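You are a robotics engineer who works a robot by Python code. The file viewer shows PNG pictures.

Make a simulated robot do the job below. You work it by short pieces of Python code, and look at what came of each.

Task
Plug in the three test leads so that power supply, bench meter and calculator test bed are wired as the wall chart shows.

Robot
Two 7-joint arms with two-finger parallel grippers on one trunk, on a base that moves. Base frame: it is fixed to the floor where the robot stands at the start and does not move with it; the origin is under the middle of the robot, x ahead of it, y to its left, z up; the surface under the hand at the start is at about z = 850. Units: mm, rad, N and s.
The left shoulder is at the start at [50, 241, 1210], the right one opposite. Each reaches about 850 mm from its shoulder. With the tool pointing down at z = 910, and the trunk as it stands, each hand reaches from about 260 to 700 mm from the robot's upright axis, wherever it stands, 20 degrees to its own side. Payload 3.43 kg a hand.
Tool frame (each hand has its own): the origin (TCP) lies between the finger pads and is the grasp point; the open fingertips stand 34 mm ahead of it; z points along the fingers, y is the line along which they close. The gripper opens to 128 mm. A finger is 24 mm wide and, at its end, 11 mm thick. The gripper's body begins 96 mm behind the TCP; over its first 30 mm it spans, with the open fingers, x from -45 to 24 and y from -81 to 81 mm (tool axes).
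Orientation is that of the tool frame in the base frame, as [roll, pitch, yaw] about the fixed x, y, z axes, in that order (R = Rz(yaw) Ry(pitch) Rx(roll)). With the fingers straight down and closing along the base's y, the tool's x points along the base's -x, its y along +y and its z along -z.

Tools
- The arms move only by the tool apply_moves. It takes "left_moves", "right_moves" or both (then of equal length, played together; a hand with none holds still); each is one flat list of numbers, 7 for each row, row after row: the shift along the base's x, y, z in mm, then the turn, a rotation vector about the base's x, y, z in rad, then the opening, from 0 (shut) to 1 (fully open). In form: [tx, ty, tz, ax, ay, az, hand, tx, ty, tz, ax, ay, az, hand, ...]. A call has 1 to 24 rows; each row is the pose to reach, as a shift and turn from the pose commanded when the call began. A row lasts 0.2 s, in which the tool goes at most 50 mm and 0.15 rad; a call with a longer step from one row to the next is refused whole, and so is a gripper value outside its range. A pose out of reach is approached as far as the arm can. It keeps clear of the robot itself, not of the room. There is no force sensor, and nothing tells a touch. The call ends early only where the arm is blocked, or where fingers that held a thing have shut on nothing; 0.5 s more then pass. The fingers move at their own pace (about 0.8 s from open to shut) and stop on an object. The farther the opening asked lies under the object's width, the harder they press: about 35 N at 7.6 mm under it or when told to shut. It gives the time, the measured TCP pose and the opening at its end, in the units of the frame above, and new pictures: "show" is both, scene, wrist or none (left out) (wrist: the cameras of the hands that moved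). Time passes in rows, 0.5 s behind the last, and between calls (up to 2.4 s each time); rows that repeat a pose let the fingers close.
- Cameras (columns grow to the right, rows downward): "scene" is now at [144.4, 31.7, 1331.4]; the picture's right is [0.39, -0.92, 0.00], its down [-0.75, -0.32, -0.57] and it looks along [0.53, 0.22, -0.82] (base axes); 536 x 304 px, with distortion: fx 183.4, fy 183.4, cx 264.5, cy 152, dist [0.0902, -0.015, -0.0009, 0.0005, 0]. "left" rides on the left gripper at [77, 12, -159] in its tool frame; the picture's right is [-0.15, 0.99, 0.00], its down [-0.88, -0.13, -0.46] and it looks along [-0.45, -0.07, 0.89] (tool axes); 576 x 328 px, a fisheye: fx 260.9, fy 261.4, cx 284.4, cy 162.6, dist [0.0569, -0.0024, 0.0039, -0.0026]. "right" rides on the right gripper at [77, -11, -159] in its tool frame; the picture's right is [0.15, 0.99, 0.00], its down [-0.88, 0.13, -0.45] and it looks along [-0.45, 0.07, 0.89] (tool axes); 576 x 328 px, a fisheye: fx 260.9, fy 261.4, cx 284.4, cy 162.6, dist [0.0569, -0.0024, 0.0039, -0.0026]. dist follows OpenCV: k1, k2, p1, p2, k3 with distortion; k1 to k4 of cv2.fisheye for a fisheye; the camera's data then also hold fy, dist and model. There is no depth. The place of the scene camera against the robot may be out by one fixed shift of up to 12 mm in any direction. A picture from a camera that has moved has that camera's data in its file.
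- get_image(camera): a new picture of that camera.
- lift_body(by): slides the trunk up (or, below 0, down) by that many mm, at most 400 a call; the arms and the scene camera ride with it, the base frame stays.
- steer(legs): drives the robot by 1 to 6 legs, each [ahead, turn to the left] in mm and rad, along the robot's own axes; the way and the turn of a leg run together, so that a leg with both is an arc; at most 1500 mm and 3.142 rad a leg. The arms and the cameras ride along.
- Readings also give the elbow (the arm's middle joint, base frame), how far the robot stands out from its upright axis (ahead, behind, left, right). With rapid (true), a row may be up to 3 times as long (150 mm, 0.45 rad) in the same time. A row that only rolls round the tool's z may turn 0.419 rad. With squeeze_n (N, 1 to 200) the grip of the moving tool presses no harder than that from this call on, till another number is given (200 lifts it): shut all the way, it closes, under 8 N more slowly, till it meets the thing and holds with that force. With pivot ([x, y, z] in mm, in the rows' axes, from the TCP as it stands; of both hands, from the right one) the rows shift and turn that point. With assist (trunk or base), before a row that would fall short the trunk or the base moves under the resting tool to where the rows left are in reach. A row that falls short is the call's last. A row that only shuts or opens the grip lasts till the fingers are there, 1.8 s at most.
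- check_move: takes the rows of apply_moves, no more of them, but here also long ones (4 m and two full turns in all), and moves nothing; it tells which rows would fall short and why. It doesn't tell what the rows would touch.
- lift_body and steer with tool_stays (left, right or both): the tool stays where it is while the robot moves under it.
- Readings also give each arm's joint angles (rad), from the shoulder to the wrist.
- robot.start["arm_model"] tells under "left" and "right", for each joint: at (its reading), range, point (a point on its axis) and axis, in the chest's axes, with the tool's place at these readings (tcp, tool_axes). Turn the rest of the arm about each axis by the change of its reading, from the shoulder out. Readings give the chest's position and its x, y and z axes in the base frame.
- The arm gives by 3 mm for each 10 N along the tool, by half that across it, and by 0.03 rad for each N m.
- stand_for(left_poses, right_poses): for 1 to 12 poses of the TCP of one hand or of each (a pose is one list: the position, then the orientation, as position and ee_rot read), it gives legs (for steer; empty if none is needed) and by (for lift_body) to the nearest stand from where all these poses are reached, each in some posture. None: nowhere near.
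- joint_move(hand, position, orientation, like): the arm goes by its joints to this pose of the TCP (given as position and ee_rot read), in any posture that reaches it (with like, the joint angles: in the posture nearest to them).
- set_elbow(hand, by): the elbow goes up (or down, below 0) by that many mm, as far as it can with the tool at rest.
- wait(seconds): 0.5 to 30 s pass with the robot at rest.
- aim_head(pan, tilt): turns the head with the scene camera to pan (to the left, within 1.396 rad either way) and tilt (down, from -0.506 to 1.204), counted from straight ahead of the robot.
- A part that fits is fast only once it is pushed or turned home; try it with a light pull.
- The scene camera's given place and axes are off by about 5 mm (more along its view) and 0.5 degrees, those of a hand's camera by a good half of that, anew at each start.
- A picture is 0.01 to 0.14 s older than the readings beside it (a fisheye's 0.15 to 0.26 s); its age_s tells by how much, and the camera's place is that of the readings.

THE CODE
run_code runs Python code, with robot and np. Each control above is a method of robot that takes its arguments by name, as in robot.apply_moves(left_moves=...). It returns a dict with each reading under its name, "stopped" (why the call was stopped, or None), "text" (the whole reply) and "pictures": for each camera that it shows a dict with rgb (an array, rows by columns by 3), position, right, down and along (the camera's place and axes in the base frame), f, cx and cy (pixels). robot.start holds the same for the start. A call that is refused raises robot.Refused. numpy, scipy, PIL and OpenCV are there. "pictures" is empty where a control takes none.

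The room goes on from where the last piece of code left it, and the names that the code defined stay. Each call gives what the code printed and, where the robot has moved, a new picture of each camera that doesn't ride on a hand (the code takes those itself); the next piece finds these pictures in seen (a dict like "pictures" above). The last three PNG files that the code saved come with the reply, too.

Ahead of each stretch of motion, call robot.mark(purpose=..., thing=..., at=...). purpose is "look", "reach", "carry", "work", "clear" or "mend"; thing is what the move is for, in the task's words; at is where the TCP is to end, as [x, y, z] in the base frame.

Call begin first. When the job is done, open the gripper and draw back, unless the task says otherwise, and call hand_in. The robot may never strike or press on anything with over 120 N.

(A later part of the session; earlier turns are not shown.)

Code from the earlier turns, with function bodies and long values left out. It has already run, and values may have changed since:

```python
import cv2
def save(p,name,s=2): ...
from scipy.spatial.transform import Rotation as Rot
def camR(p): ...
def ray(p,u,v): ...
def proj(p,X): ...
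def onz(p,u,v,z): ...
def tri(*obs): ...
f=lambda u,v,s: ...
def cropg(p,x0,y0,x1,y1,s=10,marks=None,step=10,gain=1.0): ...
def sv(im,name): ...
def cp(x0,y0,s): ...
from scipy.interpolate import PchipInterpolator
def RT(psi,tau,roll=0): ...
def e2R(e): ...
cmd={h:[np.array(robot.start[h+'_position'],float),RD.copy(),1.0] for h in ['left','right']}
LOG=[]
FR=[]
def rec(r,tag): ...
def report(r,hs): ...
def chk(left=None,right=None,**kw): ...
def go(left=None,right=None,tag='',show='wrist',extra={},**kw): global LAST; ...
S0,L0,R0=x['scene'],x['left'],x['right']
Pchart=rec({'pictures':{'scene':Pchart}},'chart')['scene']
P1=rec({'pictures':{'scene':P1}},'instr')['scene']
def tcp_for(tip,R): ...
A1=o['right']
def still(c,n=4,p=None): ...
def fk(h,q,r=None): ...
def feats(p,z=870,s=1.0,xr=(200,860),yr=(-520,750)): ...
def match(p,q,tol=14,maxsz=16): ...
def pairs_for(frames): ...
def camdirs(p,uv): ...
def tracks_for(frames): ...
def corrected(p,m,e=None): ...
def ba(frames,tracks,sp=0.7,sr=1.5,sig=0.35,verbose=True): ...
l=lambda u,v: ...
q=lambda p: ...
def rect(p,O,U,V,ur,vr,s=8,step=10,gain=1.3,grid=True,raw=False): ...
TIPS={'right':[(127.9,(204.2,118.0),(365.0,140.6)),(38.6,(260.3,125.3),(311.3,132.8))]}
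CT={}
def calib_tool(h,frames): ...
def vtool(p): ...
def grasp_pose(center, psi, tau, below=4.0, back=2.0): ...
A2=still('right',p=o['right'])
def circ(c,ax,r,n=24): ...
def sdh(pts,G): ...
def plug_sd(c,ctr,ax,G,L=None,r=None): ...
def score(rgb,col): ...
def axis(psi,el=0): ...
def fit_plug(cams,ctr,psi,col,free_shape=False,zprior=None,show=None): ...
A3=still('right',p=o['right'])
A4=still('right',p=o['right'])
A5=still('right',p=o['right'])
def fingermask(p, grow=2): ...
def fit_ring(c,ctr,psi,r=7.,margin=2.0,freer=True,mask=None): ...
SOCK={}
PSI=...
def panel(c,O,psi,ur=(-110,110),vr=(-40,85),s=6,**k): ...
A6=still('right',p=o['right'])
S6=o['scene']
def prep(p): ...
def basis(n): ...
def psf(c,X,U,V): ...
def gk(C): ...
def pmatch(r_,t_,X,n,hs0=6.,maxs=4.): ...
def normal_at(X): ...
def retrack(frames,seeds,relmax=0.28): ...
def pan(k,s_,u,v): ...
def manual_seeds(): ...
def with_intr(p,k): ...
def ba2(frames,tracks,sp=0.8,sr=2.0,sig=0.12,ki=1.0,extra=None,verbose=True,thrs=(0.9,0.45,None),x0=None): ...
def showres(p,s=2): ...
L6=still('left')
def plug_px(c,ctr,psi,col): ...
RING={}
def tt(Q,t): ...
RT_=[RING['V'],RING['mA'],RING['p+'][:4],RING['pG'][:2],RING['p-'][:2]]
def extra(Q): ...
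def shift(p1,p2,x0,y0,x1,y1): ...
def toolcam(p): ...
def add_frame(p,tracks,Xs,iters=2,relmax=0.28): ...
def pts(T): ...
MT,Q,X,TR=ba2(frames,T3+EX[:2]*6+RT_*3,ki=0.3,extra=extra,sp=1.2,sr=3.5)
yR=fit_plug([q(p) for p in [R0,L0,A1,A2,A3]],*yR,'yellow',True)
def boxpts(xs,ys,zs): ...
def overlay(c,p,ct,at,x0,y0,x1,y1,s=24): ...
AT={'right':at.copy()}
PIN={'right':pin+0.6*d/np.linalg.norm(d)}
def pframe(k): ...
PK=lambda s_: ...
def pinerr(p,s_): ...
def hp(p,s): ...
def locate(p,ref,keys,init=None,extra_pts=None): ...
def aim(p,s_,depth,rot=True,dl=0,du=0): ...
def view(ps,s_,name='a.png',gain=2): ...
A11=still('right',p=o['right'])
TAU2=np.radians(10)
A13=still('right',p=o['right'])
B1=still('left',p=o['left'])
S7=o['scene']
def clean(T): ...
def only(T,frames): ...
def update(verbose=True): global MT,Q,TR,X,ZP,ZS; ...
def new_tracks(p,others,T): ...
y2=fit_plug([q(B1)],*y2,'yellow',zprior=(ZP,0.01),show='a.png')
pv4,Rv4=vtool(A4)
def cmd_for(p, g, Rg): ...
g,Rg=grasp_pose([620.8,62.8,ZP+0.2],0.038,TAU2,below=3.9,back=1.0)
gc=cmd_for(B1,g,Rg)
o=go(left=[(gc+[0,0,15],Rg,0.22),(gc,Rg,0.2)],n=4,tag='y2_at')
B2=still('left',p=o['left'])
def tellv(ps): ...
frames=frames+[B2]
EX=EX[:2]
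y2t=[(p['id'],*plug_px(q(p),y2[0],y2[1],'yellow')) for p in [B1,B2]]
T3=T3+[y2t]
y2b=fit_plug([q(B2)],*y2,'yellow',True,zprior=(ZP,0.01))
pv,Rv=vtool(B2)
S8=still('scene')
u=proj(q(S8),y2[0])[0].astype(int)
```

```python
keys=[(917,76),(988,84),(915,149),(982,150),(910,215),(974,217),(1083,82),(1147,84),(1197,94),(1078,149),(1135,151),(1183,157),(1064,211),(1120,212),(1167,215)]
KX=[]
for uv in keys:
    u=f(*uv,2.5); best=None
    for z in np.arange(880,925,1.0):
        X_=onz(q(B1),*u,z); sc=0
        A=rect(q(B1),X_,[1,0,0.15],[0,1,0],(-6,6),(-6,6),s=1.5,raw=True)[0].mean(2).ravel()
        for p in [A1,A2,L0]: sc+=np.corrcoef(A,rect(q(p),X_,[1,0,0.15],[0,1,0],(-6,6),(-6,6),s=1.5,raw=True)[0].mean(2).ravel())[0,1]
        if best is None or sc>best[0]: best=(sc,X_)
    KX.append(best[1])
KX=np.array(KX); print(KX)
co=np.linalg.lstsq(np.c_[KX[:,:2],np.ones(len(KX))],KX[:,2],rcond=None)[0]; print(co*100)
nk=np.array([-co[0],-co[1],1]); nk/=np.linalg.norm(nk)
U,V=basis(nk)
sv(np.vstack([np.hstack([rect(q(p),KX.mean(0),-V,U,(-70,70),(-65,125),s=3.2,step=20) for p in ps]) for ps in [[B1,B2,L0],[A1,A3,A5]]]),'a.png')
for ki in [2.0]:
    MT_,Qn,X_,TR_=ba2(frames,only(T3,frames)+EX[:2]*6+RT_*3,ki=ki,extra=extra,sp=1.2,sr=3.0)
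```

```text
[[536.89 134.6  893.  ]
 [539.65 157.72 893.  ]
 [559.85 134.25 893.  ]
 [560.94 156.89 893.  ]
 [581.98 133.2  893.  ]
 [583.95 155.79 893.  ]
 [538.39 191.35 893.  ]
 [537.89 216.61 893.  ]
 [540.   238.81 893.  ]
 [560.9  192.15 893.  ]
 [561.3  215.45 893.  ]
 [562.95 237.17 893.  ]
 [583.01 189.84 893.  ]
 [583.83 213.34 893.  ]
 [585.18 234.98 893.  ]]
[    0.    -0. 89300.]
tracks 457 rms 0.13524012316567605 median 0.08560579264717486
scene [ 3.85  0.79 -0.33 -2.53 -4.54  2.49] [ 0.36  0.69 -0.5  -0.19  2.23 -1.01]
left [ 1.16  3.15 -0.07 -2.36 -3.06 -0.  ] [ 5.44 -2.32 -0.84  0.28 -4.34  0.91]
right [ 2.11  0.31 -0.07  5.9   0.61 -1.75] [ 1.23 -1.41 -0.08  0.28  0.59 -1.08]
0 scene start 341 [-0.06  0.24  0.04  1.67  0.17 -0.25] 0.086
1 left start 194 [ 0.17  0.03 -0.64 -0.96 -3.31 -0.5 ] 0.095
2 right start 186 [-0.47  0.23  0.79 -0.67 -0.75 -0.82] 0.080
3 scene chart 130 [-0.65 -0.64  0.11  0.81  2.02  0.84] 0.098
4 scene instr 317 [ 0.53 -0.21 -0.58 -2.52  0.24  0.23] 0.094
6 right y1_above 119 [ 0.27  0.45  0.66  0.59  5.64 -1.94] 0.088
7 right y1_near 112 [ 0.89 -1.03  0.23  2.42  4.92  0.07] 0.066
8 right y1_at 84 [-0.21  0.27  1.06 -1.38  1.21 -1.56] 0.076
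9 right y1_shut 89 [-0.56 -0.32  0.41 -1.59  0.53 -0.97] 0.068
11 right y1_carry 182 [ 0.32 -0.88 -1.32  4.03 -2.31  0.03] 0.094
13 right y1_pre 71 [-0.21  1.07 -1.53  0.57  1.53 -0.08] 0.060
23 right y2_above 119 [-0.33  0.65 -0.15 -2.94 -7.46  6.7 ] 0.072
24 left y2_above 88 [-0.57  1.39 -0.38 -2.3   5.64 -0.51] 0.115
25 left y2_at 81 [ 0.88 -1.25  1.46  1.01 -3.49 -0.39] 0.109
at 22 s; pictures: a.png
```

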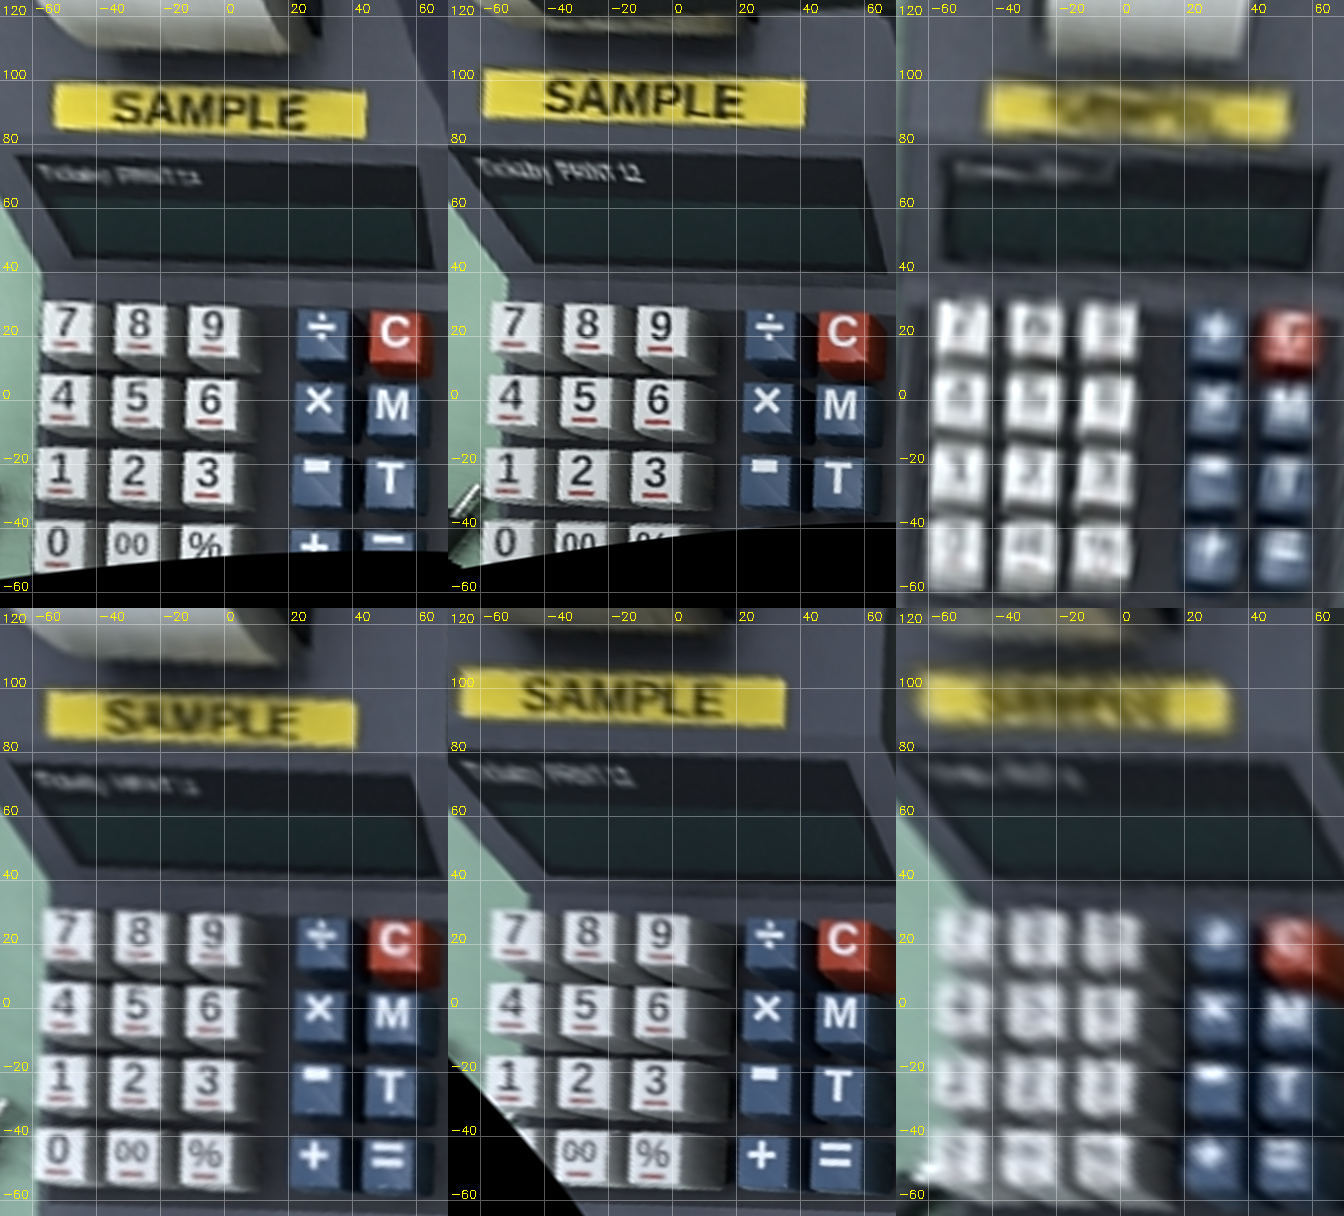

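```python
for tag,r,cm in LOG:
    h='left' if tag.startswith('y2') else 'right'
    ps=[p for p in FR if p['tag']==tag and p['cam']==h and p['id'] in Q]
    if not ps: continue
    p=ps[0]; pf,Rf=fk(h,r[h+'_joint angles'],r); pv,Rv=vtool(p); t,Rct=CT[h]; c=corrected(p,MT[h][0]); Rc_=camR(c)@Rct.T; pc=c['position']-Rc_@t
    rv=lambda R:1e3*Rot.from_matrix(R@cm[h][1].T).as_rotvec()
    print('%-9s'%tag,'fk',pf-cm[h][0],'cam',pc-cm[h][0],'vis',pv-cm[h][0],'| rot fk',rv(Rf),'vis',rv(Rv))
still('scene',n=8,p=S8); S8.pop('lum',None)
Q[S8['id']]['rgb']=S8['rgb'];Q[S8['id']]['rgbf']=S8['rgbf']
add_frame(S7,T3,pts(T3))
pv,Rv=vtool(B2); pv1,Rv1=vtool(B1)
u=proj(q(S8),y2[0])[0].astype(int)
sv(np.hstack([overlay(q(S7),B1,(y2b[0]-pv1)@Rv1,axis(y2b[1])@Rv1,u[0]-20,u[1]-25,u[0]+15,u[1]+12),overlay(q(S8),B2,(y2b[0]-pv)@Rv,axis(y2b[1])@Rv,u[0]-20,u[1]-25,u[0]+15,u[1]+12)]),'b.png')
```

```text
y1_above  fk [-0.76  1.66 -2.18] cam [-0.17  2.17 -1.82] vis [-0.66  2.48 -1.8 ] | rot fk [ 1.6   2.6  -1.94] vis [ 0.16  5.27 -3.93]
y1_near   fk [-1.39  0.69 -1.66] cam [-1.52  2.32 -0.53] vis [-1.29  1.64 -0.83] | rot fk [-0.2  -3.32  2.24] vis [1.98 1.76 0.77]
y1_at     fk [ 0.08  0.49 -0.48] cam [-0.03  2.95 -0.75] vis [-0.37  2.88  0.19] | rot fk [-0.57 -1.34  1.83] vis [-0.81 -0.98 -1.91]
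y1_shut   fk [ 0.34 -0.1  -0.51] cam [-0.02  2.85 -0.85] vis [-0.61  2.22 -0.49] | rot fk [-0.68 -1.34  0.84] vis [-0.96 -1.72 -1.26]
y1_carry  fk [-0.23 -0.52  0.39] cam [0.39 2.75 2.14] vis [1.04 2.45 1.15] | rot fk [3.09 2.45 1.6 ] vis [ 7.55 -0.31  1.07]
y1_pre    fk [ 1.3  -0.76  0.71] cam [1.62 0.69 1.28] vis [ 1.15  1.7  -0.33] | rot fk [-0.57  0.48  2.85] vis [-1.88  1.52  1.69]
y1_touch  fk [ 0.6  -0.4   0.52] cam [0.14 2.11 1.26] vis [0.72 2.61 1.4 ] | rot fk [-2.04 -1.91  3.63] vis [-1.65 -3.73  2.55]
y1_in3    fk [1.72 0.29 2.41] cam [0.75 2.38 1.54] vis [-0.33  2.14  1.72] | rot fk [-2.66 -6.27  2.42] vis [-3.72 -2.72  2.17]
y1_in9    fk [-0.48 -0.7   2.12] cam [-1.37  1.71  0.94] vis [-1.09  1.95  1.09] | rot fk [-4.08 -1.51  2.64] vis [-1.82  1.94  3.57]
y1_home   fk [-2.13 -0.84  0.73] cam [-3.56  1.55  0.79] vis [-3.32  0.74  2.24] | rot fk [0.15 7.28 0.9 ] vis [1.8  6.19 4.2 ]
y1_pull   fk [ 0.94 -0.43  0.64] cam [2.32 2.1  1.44] vis [1.75 2.18 2.  ] | rot fk [ 2.19 -4.14  1.69] vis [ 2.86 -2.28  3.65]
y2_above  fk [-0.89  0.16 -1.37] cam [-1.55  2.29  0.13] vis [-2.98  3.39 -0.59] | rot fk [ 3.69  3.78 -4.78] vis [ 0.73 10.33 -3.44]
y2_at     fk [-1.1   1.82 -0.56] cam [-2.71  4.32  2.43] vis [-1.46  3.17  4.44] | rot fk [ 2.28 -1.69  3.58] vis [ 2.05 -3.14  2.7 ]
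y2_above matches 302
at 22 s; pictures: b.png
```

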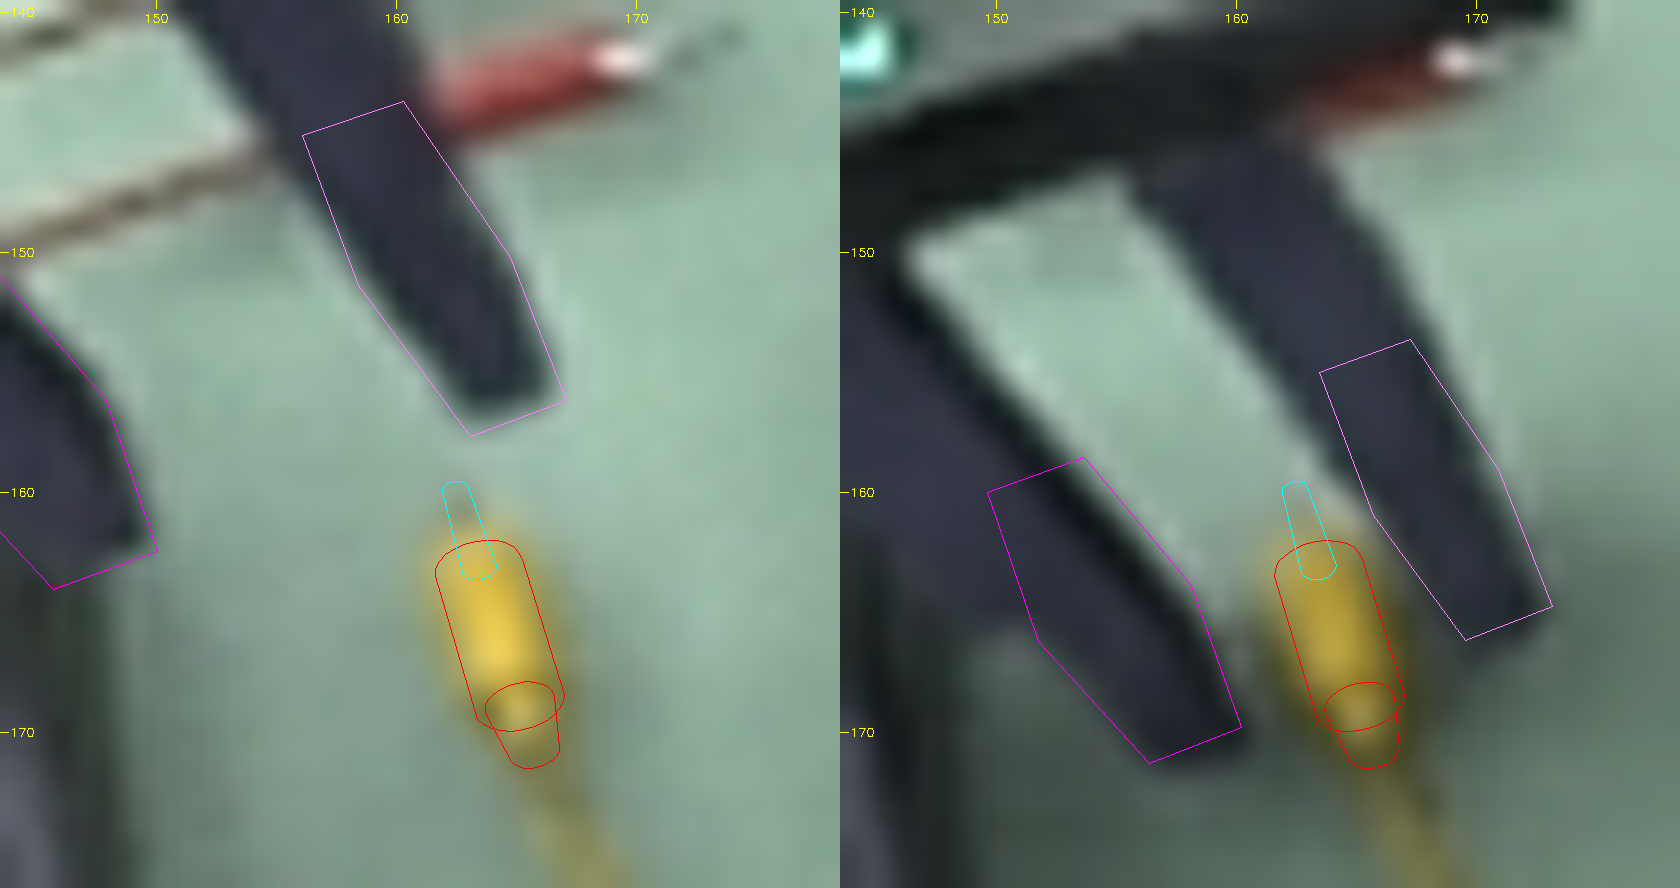

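```python
B2b=still('left'); print(shift(B2,B2b,400,20,540,120),B2b['position']-B2['position'],B2b['age_s'])
A13b=still('right'); print(shift(A13,A13b,60,110,200,200),shift(A13,A13b,380,90,520,220),A13b['position']-A13['position'],A13b['age_s'])
```

```text
(array([-0.,  0.], dtype=float32), 0.9999890799386225) [0. 0. 0.] 0.22
(array([0.34, 1.98], dtype=float32), 0.9964381508949031) (array([ 0.61, -1.49], dtype=float32), 0.987059879575516) [0.2 0.  0.2] 0.195
at 22 s; pictures: none, as the robot has not moved
```

```python
def path_rows(h,wps,n=None,v=38,w=0.11,ease=True):
    p0,R_0,o0=cmd[h]
    P=[p0]+[np.array(x[0],float) for x in wps]; Rs=[R_0]+[x[1] for x in wps]; O=[o0]+[x[2] for x in wps]
    rv=[Rot.from_matrix(R@R_0.T).as_rotvec() for R in Rs]
    seg=[max(np.linalg.norm(P[i+1]-P[i])/v,Rot.from_matrix(Rs[i+1]@Rs[i].T).magnitude()/w,1e-3) for i in range(len(wps))]
    s=np.r_[0,np.cumsum(seg)]
    if n is None: n=max(3,int(np.ceil(s[-1]+2.0)))
    sp=np.ones(n)
    if ease and n>=2:
        if n>=4: sp[0]=sp[-2]=0.5
        sp[-1]=0.003
    t=np.cumsum(sp)/sp.sum()*s[-1]
    I=PchipInterpolator(s,np.c_[np.array(P)-p0,np.array(rv),O])
    rows=I(np.minimum(t,s[-1])); rows[:,6]=np.clip(rows[:,6],0,1); return rows
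LAST=robot.wait(seconds=0.5); report(LAST,['left'])
B3=still('left'); print(shift(B2,B3,400,20,540,120))
T3=add_frame(B3,T3,pts(T3)); T3=add_frame(A13b,T3,pts(T3)); T3=add_frame(A11,T3,pts(T3))
for p in [A1,A2,A3,A5,A6,A13,B1,B2]: p['sp']=3.0;p['sr']=7.0
frames=frames+[B3,A13b,A11]
update(); tellv([R0,A4,A11,A13b,L0,B3])
y2b=fit_plug([q(B3)],*y2,'yellow',True,zprior=(ZP,0.01))
pv,Rv=vtool(B3); print('plug in tool',(y2b[0]-pv)@Rv,axis(y2b[1])@Rv,'corner z',(pv+Rv@[12,0,34])[2]-ZP)
pv4,Rv4=vtool(A4); print('first plug in tool',(tt(Q,EX[0])-[0,0,.25]-pv4)@Rv4,(pv4+Rv4@[12,0,34])[2]-ZP)
```

```text
left cmd [616.97  59.56 887.69] read-cmd [-0.67  2.04 -0.39] rot err mrad [-0.52 -1.49  3.49] w 25.8 q [1.532, 0.113, -1.857, 0.939, -1.571, 1.203, -2.243] elbow [358.6, 258.6, 1194.6]
stopped None base [-1.0, -0.1, 0.001] chest [0.2, -0.2, 1210.4]
(array([3.62, 3.53], dtype=float32), 0.9808022398457704)
still matches 75
still matches 110
y1_pull matches 43
tracks 458 rms 0.14722271307141088 median 0.09054761559412502
scene [ 4.04 -0.27 -1.34 -0.61 -4.18  3.88] [ 0.4   0.52 -0.47 -0.39  0.22 -0.3 ]
left [ 0.29  2.9   0.4  -4.11 -0.54  1.51] [ 0.86 -0.57 -0.25 -0.07 -1.08 -0.08]
right [ 1.94  1.15 -1.31  5.12  0.08  0.61] [-0.26 -0.6  -0.1   0.12  0.65 -0.36]
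0 scene start 339 [-0.2  -0.02 -0.06  2.23 -0.08  0.03] 0.086
1 left start 194 [ 0.35 -0.18 -0.    0.52 -2.47 -0.56] 0.111
2 right start 185 [-1.02  0.08  0.24 -0.33 -1.03  0.24] 0.088
3 scene chart 130 [-0.5  -0.65  0.53  0.71  1.45  0.19] 0.102
4 scene instr 316 [ 0.53  0.04 -0.68 -1.87  0.53  0.16] 0.101
6 right y1_above 118 [ 0.62  0.18  1.1   0.45  6.99 -0.89] 0.085
7 right y1_near 111 [ 1.12 -1.35  0.73  2.79  6.02  1.42] 0.075
8 right y1_at 84 [-0.01  0.01  1.62 -1.14  2.11 -0.22] 0.098
9 right y1_shut 89 [-0.38 -0.59  0.93 -1.23  1.35  0.36] 0.091
11 right y1_carry 181 [ 0.17 -0.77 -1.67  3.83 -2.86  0.8 ] 0.099
13 right y1_pre 72 [-0.49  1.33 -1.64  0.47  0.98  0.68] 0.063
23 right y2_above 119 [-0.63  0.92 -0.75 -2.79 -8.58  7.43] 0.076
24 left y2_above 88 [ 0.07  2.2   2.4  -4.27 10.53 -1.16] 0.135
25 left y2_at 81 [ 1.16 -0.6   4.16 -0.25 -0.01 -0.88] 0.095
29 left still 75 [ 0.04 -0.09 -0.78 -1.07 -2.1  -1.1 ] 0.091
28 right still 109 [ 0.86  0.37 -0.16  1.17 -1.31 -1.12] 0.073
20 right y1_pull 42 [-0.02  0.72 -0.31 -0.59  2.87 -0.45] 0.081
right cam in tool [  77.14   -9.23 -159.72] -> [  78.38  -11.38 -157.66    0.81] res [-0.2   0.92 -0.42  0.3   0.06 -0.06  0.48 -1.23  0.5  -0.86  0.82]
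left cam in tool [  74.15   11.52 -161.25] -> [  74.19    9.9  -157.73    0.56] res [-0.14 -0.17 -0.62  0.5   0.11  0.22  0.53 -0.59  0.02 -0.65  1.41]
ZP 857.6740943755246 ZS 885.2593258809546 psi m 0.26356436045338855 [np.float64(0.7087072643803367), np.float64(-0.7954384092931832), np.float64(0.1719159111667068)]
start [ 436.24  -66.88 1151.58] -cmd [2.54 2.32 1.38] -read [2.54 2.32 1.38] rot-cmd [-0.23 -2.78 -1.06]
y1_shut [607.98  18.1  890.61] -cmd [-0.32  2.    1.23] -read [-0.02  1.2   1.71] rot-cmd [-0.89 -1.1  -0.69]
y1_pull [ 538.9  -247.62  918.28] -cmd [2.2  2.66 2.11] -read [-0.1   3.38  1.68] rot-cmd [ 1.42 -1.65  0.88]
still [ 406.57 -269.29  998.88] -cmd [3.5  2.12 0.63] -read [0.37 2.81 3.28] rot-cmd [ 2.15  0.77 -3.32]
start [ 385.68  216.58 1229.79] -cmd [1.68 2.08 1.79] -read [1.68 2.08 1.79] rot-cmd [ 0.44 -3.64 -0.11]
still [614.94  62.95 889.44] -cmd [-2.03  3.4   1.75] -read [-1.36  1.35  2.14] rot-cmd [ 0.73 -4.57  3.23]
plug [620.14  62.99 857.67] psi 0.0315 [ 1.26 26.91  5.3 ] rms 0.36
plug in tool [ 0.55 -0.2  32.19] [-0.98 -0.01  0.18] corner z -3.829310171121847
first plug in tool [-0.75 -0.27 33.82] -2.8280760927100346
at 22 s; pictures: scene
```

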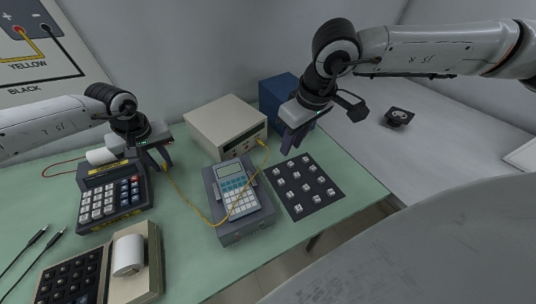

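```python
o=go(left=[(gc,Rg,0.0)],n=1,tag='y2_shut'); B4=still('left',p=o['left']); print(shift(B3,B4,400,20,540,120))
sv(np.hstack([cropg(p,262,100,312,190,10,gain=1.6) for p in [B3,B4]]),'a.png')
ta=cp(300,140,9); tb=cp(195,145,10)
cs={'FLt':[(S0,*ta(125,637)),(P1,*tb(229,925)),(L0,*f(377,151,2.5)),(A13,*f(1317,296,2.5))],
'FRt':[(S0,*ta(759,960)),(P1,*tb(815,671)),(L0,*f(237,181,2.5)),(A13,*f(1143,125,2.5))],
'BLt':[(S0,*ta(341,63)),(P1,*tb(60,242)),(L0,*f(432,391,2.5)),(R0,*f(748,337,2.5)),(A5,*f(880,369,2.5))],
'BRt':[(S0,*ta(861,257)),(P1,*tb(522,87)),(L0,*f(299,399,2.5)),(R0,*f(532,292,2.5)),(A5,*f(600,266,2.5))],
'FRb':[(S0,*ta(605,1007)),(P1,*tb(797,790)),(A13,*f(1060,80,2.5))]}
TB={}
for k,o_ in cs.items(): TB[k],e=tri(*[(q(p),u,v) for p,u,v in o_]); print(k,TB[k],e)
d=TB['BLt']+TB['BRt']-TB['FLt']-TB['FRt']; PSI['t']=float(np.arctan2(d[1],d[0])); print(PSI)
def onplane(c,u,v,O,n): o_,d=ray(c,u,v); return o_+d*((O-o_)@n)/(d@n)
O=(TB['FLt']+TB['FRt'])/2; nt=axis(PSI['t'])
for k,u1,u2 in [('t+',ta(238,770),tb(430,916)),('t-',ta(490,898),tb(665,806))]:
    x1,x2=onplane(q(S0),*u1,O,nt),onplane(q(P1),*u2,O,nt); SOCK[k]=(x1+x2)/2; print(k,x1,x2)
SOCK['t0']=(SOCK['t+']+SOCK['t-'])/2
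Rt=RT(PSI['t'],TAU2)
def pose6(p,R): return [float(x) for x in np.r_[p,Rot.from_matrix(R).as_euler('xyz')]]
r=robot.stand_for(left_poses=[pose6(tcp_for(SOCK['t+']-nt*d+[0,0,z],Rt),Rt) for d,z in [(14,0),(45,0),(70,60)]]); print(r['text'])
```

```text
left cmd [616.97  59.56 887.69] read-cmd [-0.67  2.14 -0.39] rot err mrad [-0.52 -1.49  3.49] w 9.6 q [1.532, 0.113, -1.857, 0.937, -1.571, 1.201, -2.243] elbow [358.6, 258.6, 1194.6]
stopped None base [-1.0, -0.1, 0.001] chest [0.2, -0.2, 1210.4]
(array([-0.25, -0.22], dtype=float32), 0.9979474555160709)
FLt [302.75 -18.88 926.7 ] [0.4, 0.7, 0.7, 0.9]
FRt [ 290.29 -154.55  926.17] [0.7, 0.3, 0.5, 0.3]
BLt [498.18 -35.17 924.84] [0.3, 1.2, 1.6, 1.2, 0.6]
BRt [ 486.14 -172.09  924.53] [1.4, 1.0, 0.4, 0.7, 0.1]
FRb [ 290.07 -153.75  854.56] [0.7, 0.9, 0.2]
{'m': 0.26356436045338855, 'p': 0.063, 't': -0.08624930335524211}
t+ [299.04 -57.64 881.45] [299.11 -56.8  881.82]
t- [ 293.88 -117.33  883.74] [ 293.95 -116.45  882.91]
legs: [[-75.0, 0.0]]
by: 0.0
at 23 s; pictures: scene, a.png
```

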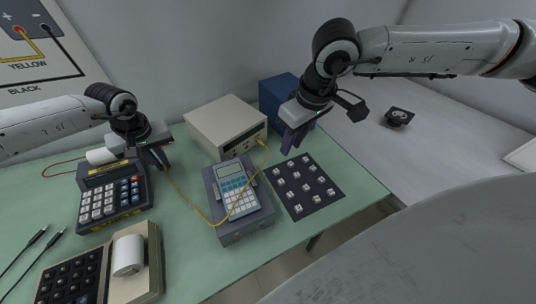

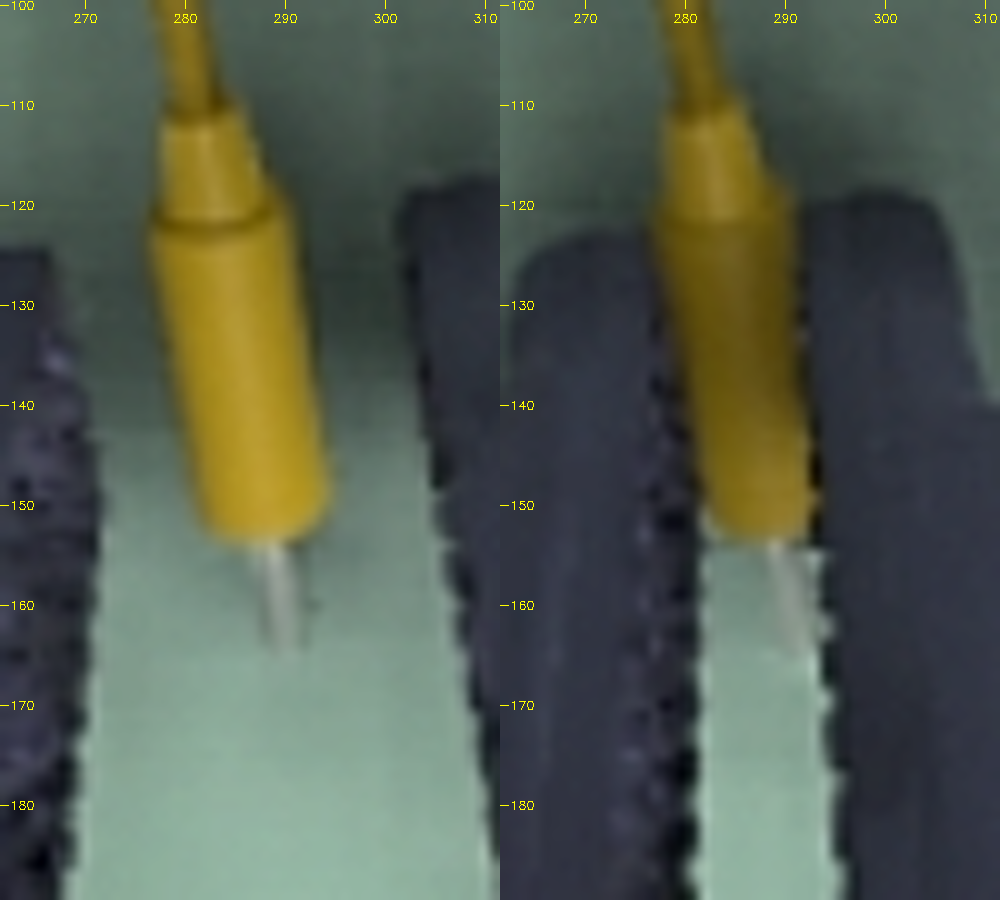

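```python
def drive(legs,**k):
    global LAST
    b0=LAST['robot x, y, heading']; r=robot.steer(legs=legs,**k); b1=r['robot x, y, heading']; Rz=Rot.from_euler('z',b1[2]-b0[2]).as_matrix()
    for h in cmd:
        if k.get('tool_stays') in (h,'both'): continue
        cmd[h][0]=Rz@(cmd[h][0]-[b0[0],b0[1],0])+[b1[0],b1[1],0]; cmd[h][1]=Rz@cmd[h][1]
    LAST=r; report(r,['left','right']); return rec(r,'drive')
T3=add_frame(B4,T3,pts(T3)); pv,Rv=vtool(B4); cL=(y2b[0]-pv)@Rv; aL=axis(y2b[1])@Rv; print(cL,aL)
aL[1]=0; cL[1]=0; AT['left']=aL; PIN['left']=cL+28.6*aL; print(proj(toolcam(B4),PIN['left']))
robot.mark(purpose='carry',thing='yellow test lead, second plug to test bed +',at=list(map(float,SOCK['t+']-Rt@PIN['left'])))
R1=RT(0.0,TAU2)
o=go(left=[(gc+[-6,2,45],Rg,0),(tcp_for([555,85,985],R1),R1,0),(tcp_for([460,100,1050],R1),R1,0)],tag='y2_lift',show='both'); B5=o['left']; save(o['scene'],'a.png',2.5)
o=drive([[-120,0]]); S9=o['scene']; save(S9,'b.png',2.5)
B6=still('left'); A14=still('right'); sv(np.vstack([cv2.resize(p['rgb'],None,fx=2,fy=2,interpolation=cv2.INTER_CUBIC) for p in [B6,A14]]),'c.png')
```

```text
y2_shut matches 75
[ 0.68 -0.21 32.44] [-0.98 -0.01  0.18]
[[290.76 163.71]]
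left cmd [ 454.1   100.   1083.48] read-cmd [-0.2   1.9   0.92] rot err mrad [-1.57 -0.47 -0.87] w 9.6 q [1.974, 0.539, -1.712, 1.836, -1.388, 1.497, -1.868] elbow [302.8, 379.8, 1316.7]
stopped None base [-1.0, -0.1, 0.001] chest [0.2, -0.2, 1210.6]
left cmd [ 338.    102.6  1083.48] read-cmd [-3.1  -0.1   1.82] rot err mrad [-1.57 -2.47 -0.87] w 9.6 q [1.972, 0.538, -1.712, 1.833, -1.389, 1.496, -1.869] elbow [186.8, 385.9, 1314.0]
right cmd [ 286.97 -268.8   998.26] read-cmd [-2.17 -3.8  -1.36] rot err mrad [ 1.24  1.72 -2.08] w 32.9 q [1.679, 1.208, -1.628, 2.208, -1.662, 1.438, -2.33] elbow [60.1, -524.3, 1222.9]
stopped None base [-117.1, 2.5, 0.001] chest [-119.7, -0.8, 1211.0]
at 27 s; pictures: scene, a.png, b.png, c.png
```

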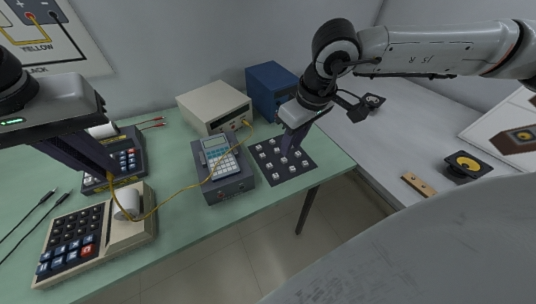

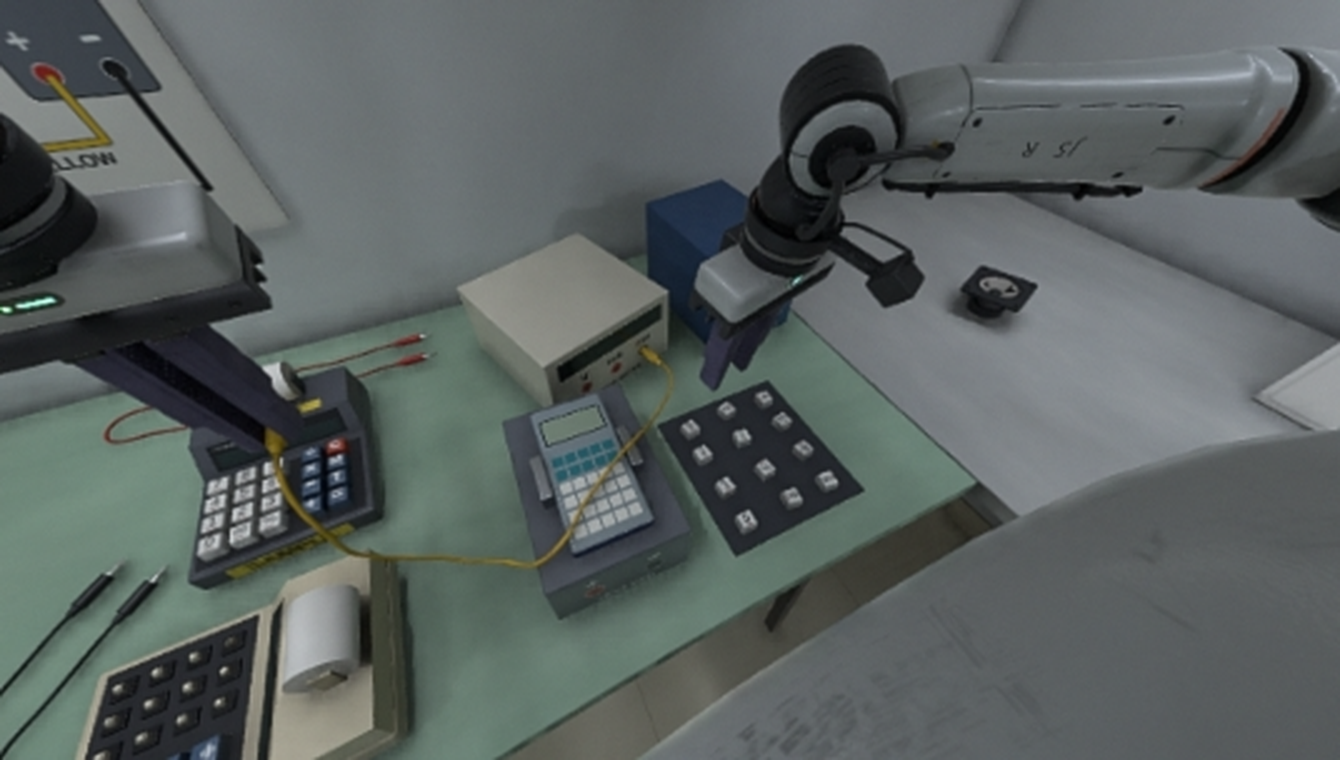

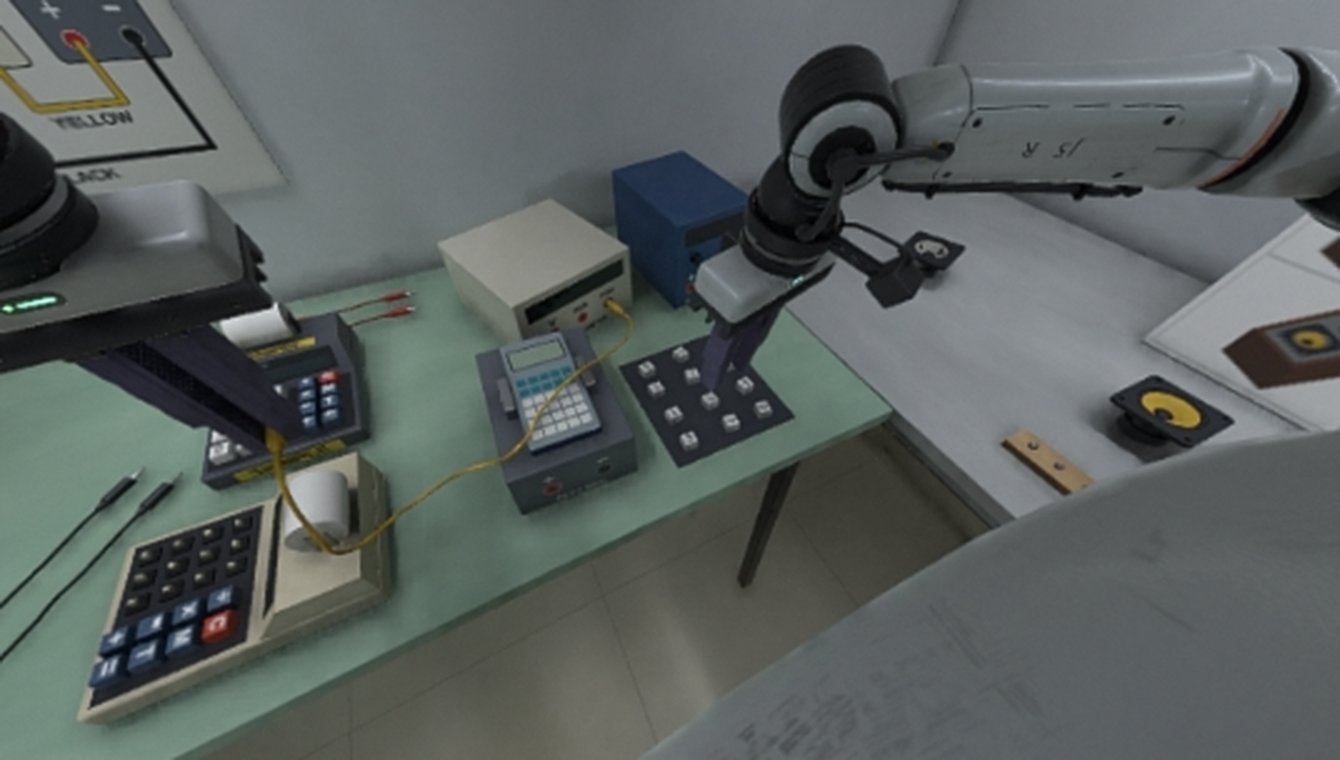

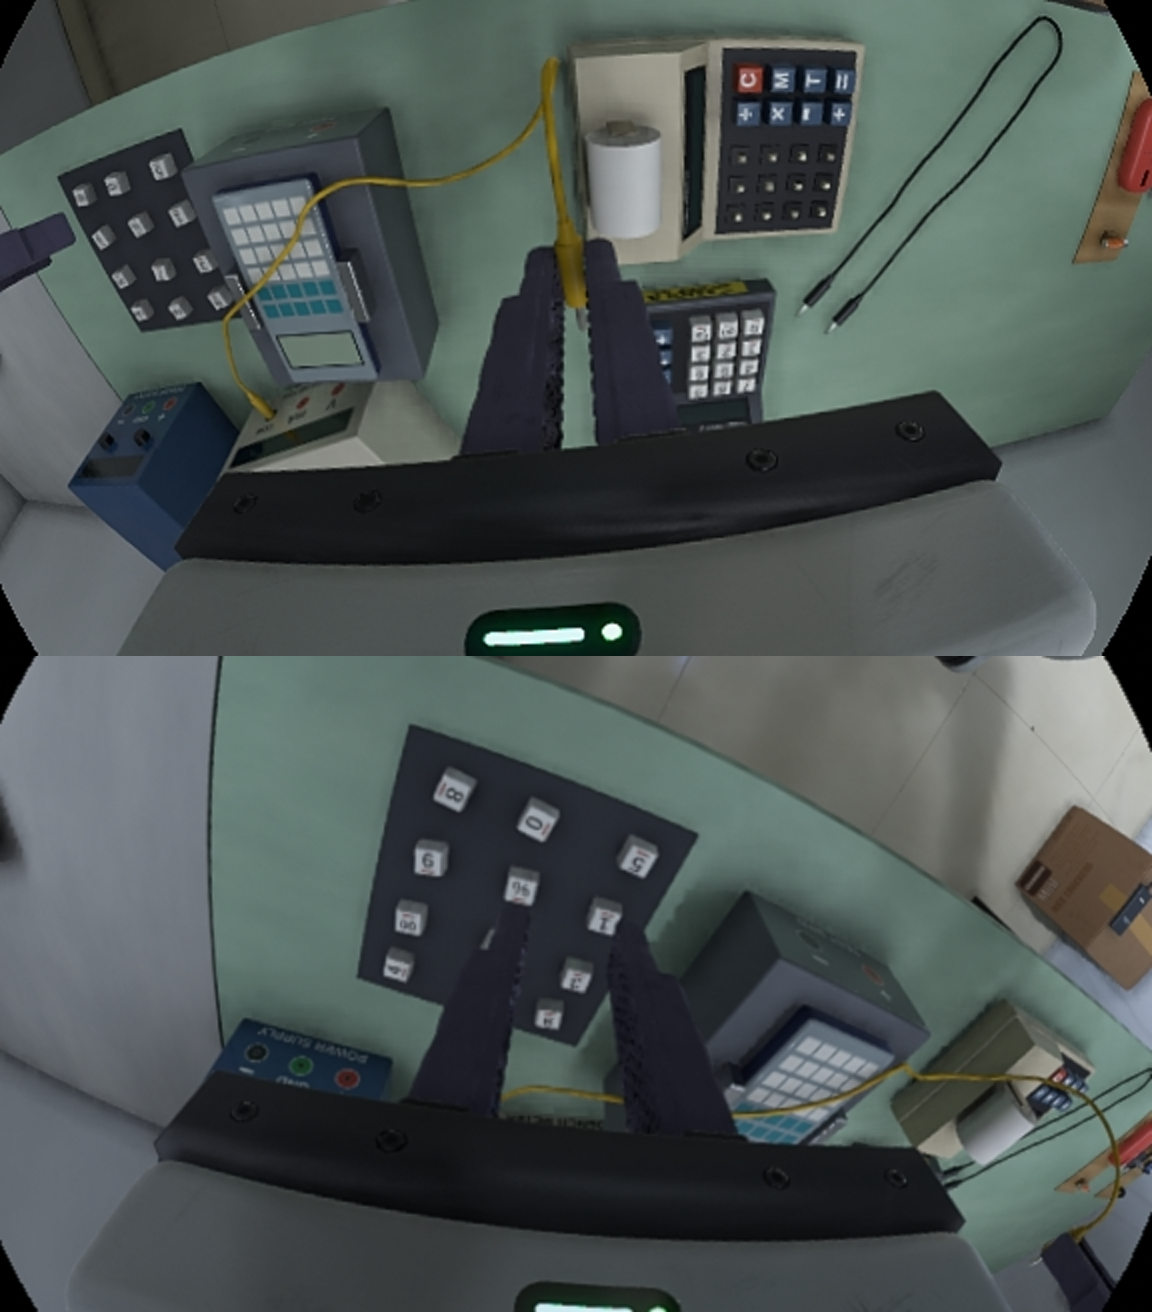

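```python
for h in cmd: cmd[h][0]=cmd[h][0]+[-3.6,-2.7,0]
def chestpose(r): A=np.array(r['chest axes']); return np.array(r['chest position'][:2]+[0.]),np.arctan2(A[0][1],A[0][0])
def drive(legs,**k):
    global LAST
    c0_,h0=chestpose(LAST); r=robot.steer(legs=legs,**k); c1,h1=chestpose(r); Rz=Rot.from_euler('z',h1-h0).as_matrix()
    for h in cmd:
        if k.get('tool_stays') in (h,'both'): continue
        cmd[h][0]=Rz@(cmd[h][0]-c0_)+c1; cmd[h][1]=Rz@cmd[h][1]
    LAST=r; report(r,['left','right']); return rec(r,'drive')
R2=RT(-0.05,TAU2)
wp=[(tcp_for([305,72,955],R2),R2,0),(tcp_for([240,25,920],Rt),Rt,0)]
chk(left=wp+[(tcp_for(SOCK['t+']-45*nt,Rt),Rt,0)])
o=go(left=wp,tag='y2_front',show='both'); B7=still('left',p=o['left']); save(o['scene'],'a.png',2.5); save(B7,'b.png',2.5)
A15=still('right'); save(A15,'c.png',2.5)
```

```text
10 rows: every row is in reach
left cmd [234.12  25.51 953.48] read-cmd [ 0.08  2.39 -0.08] rot err mrad [-5.44  1.01 -3.31] w 9.6 q [1.772, 0.323, -1.84, 2.11, -1.688, 1.314, -1.429] elbow [224.9, 321.9, 1265.9]
stopped None base [-119.6, -2.8, 0.0] chest [-119.7, -0.8, 1210.9]
at 29 s; pictures: scene, a.png, b.png, c.png
```

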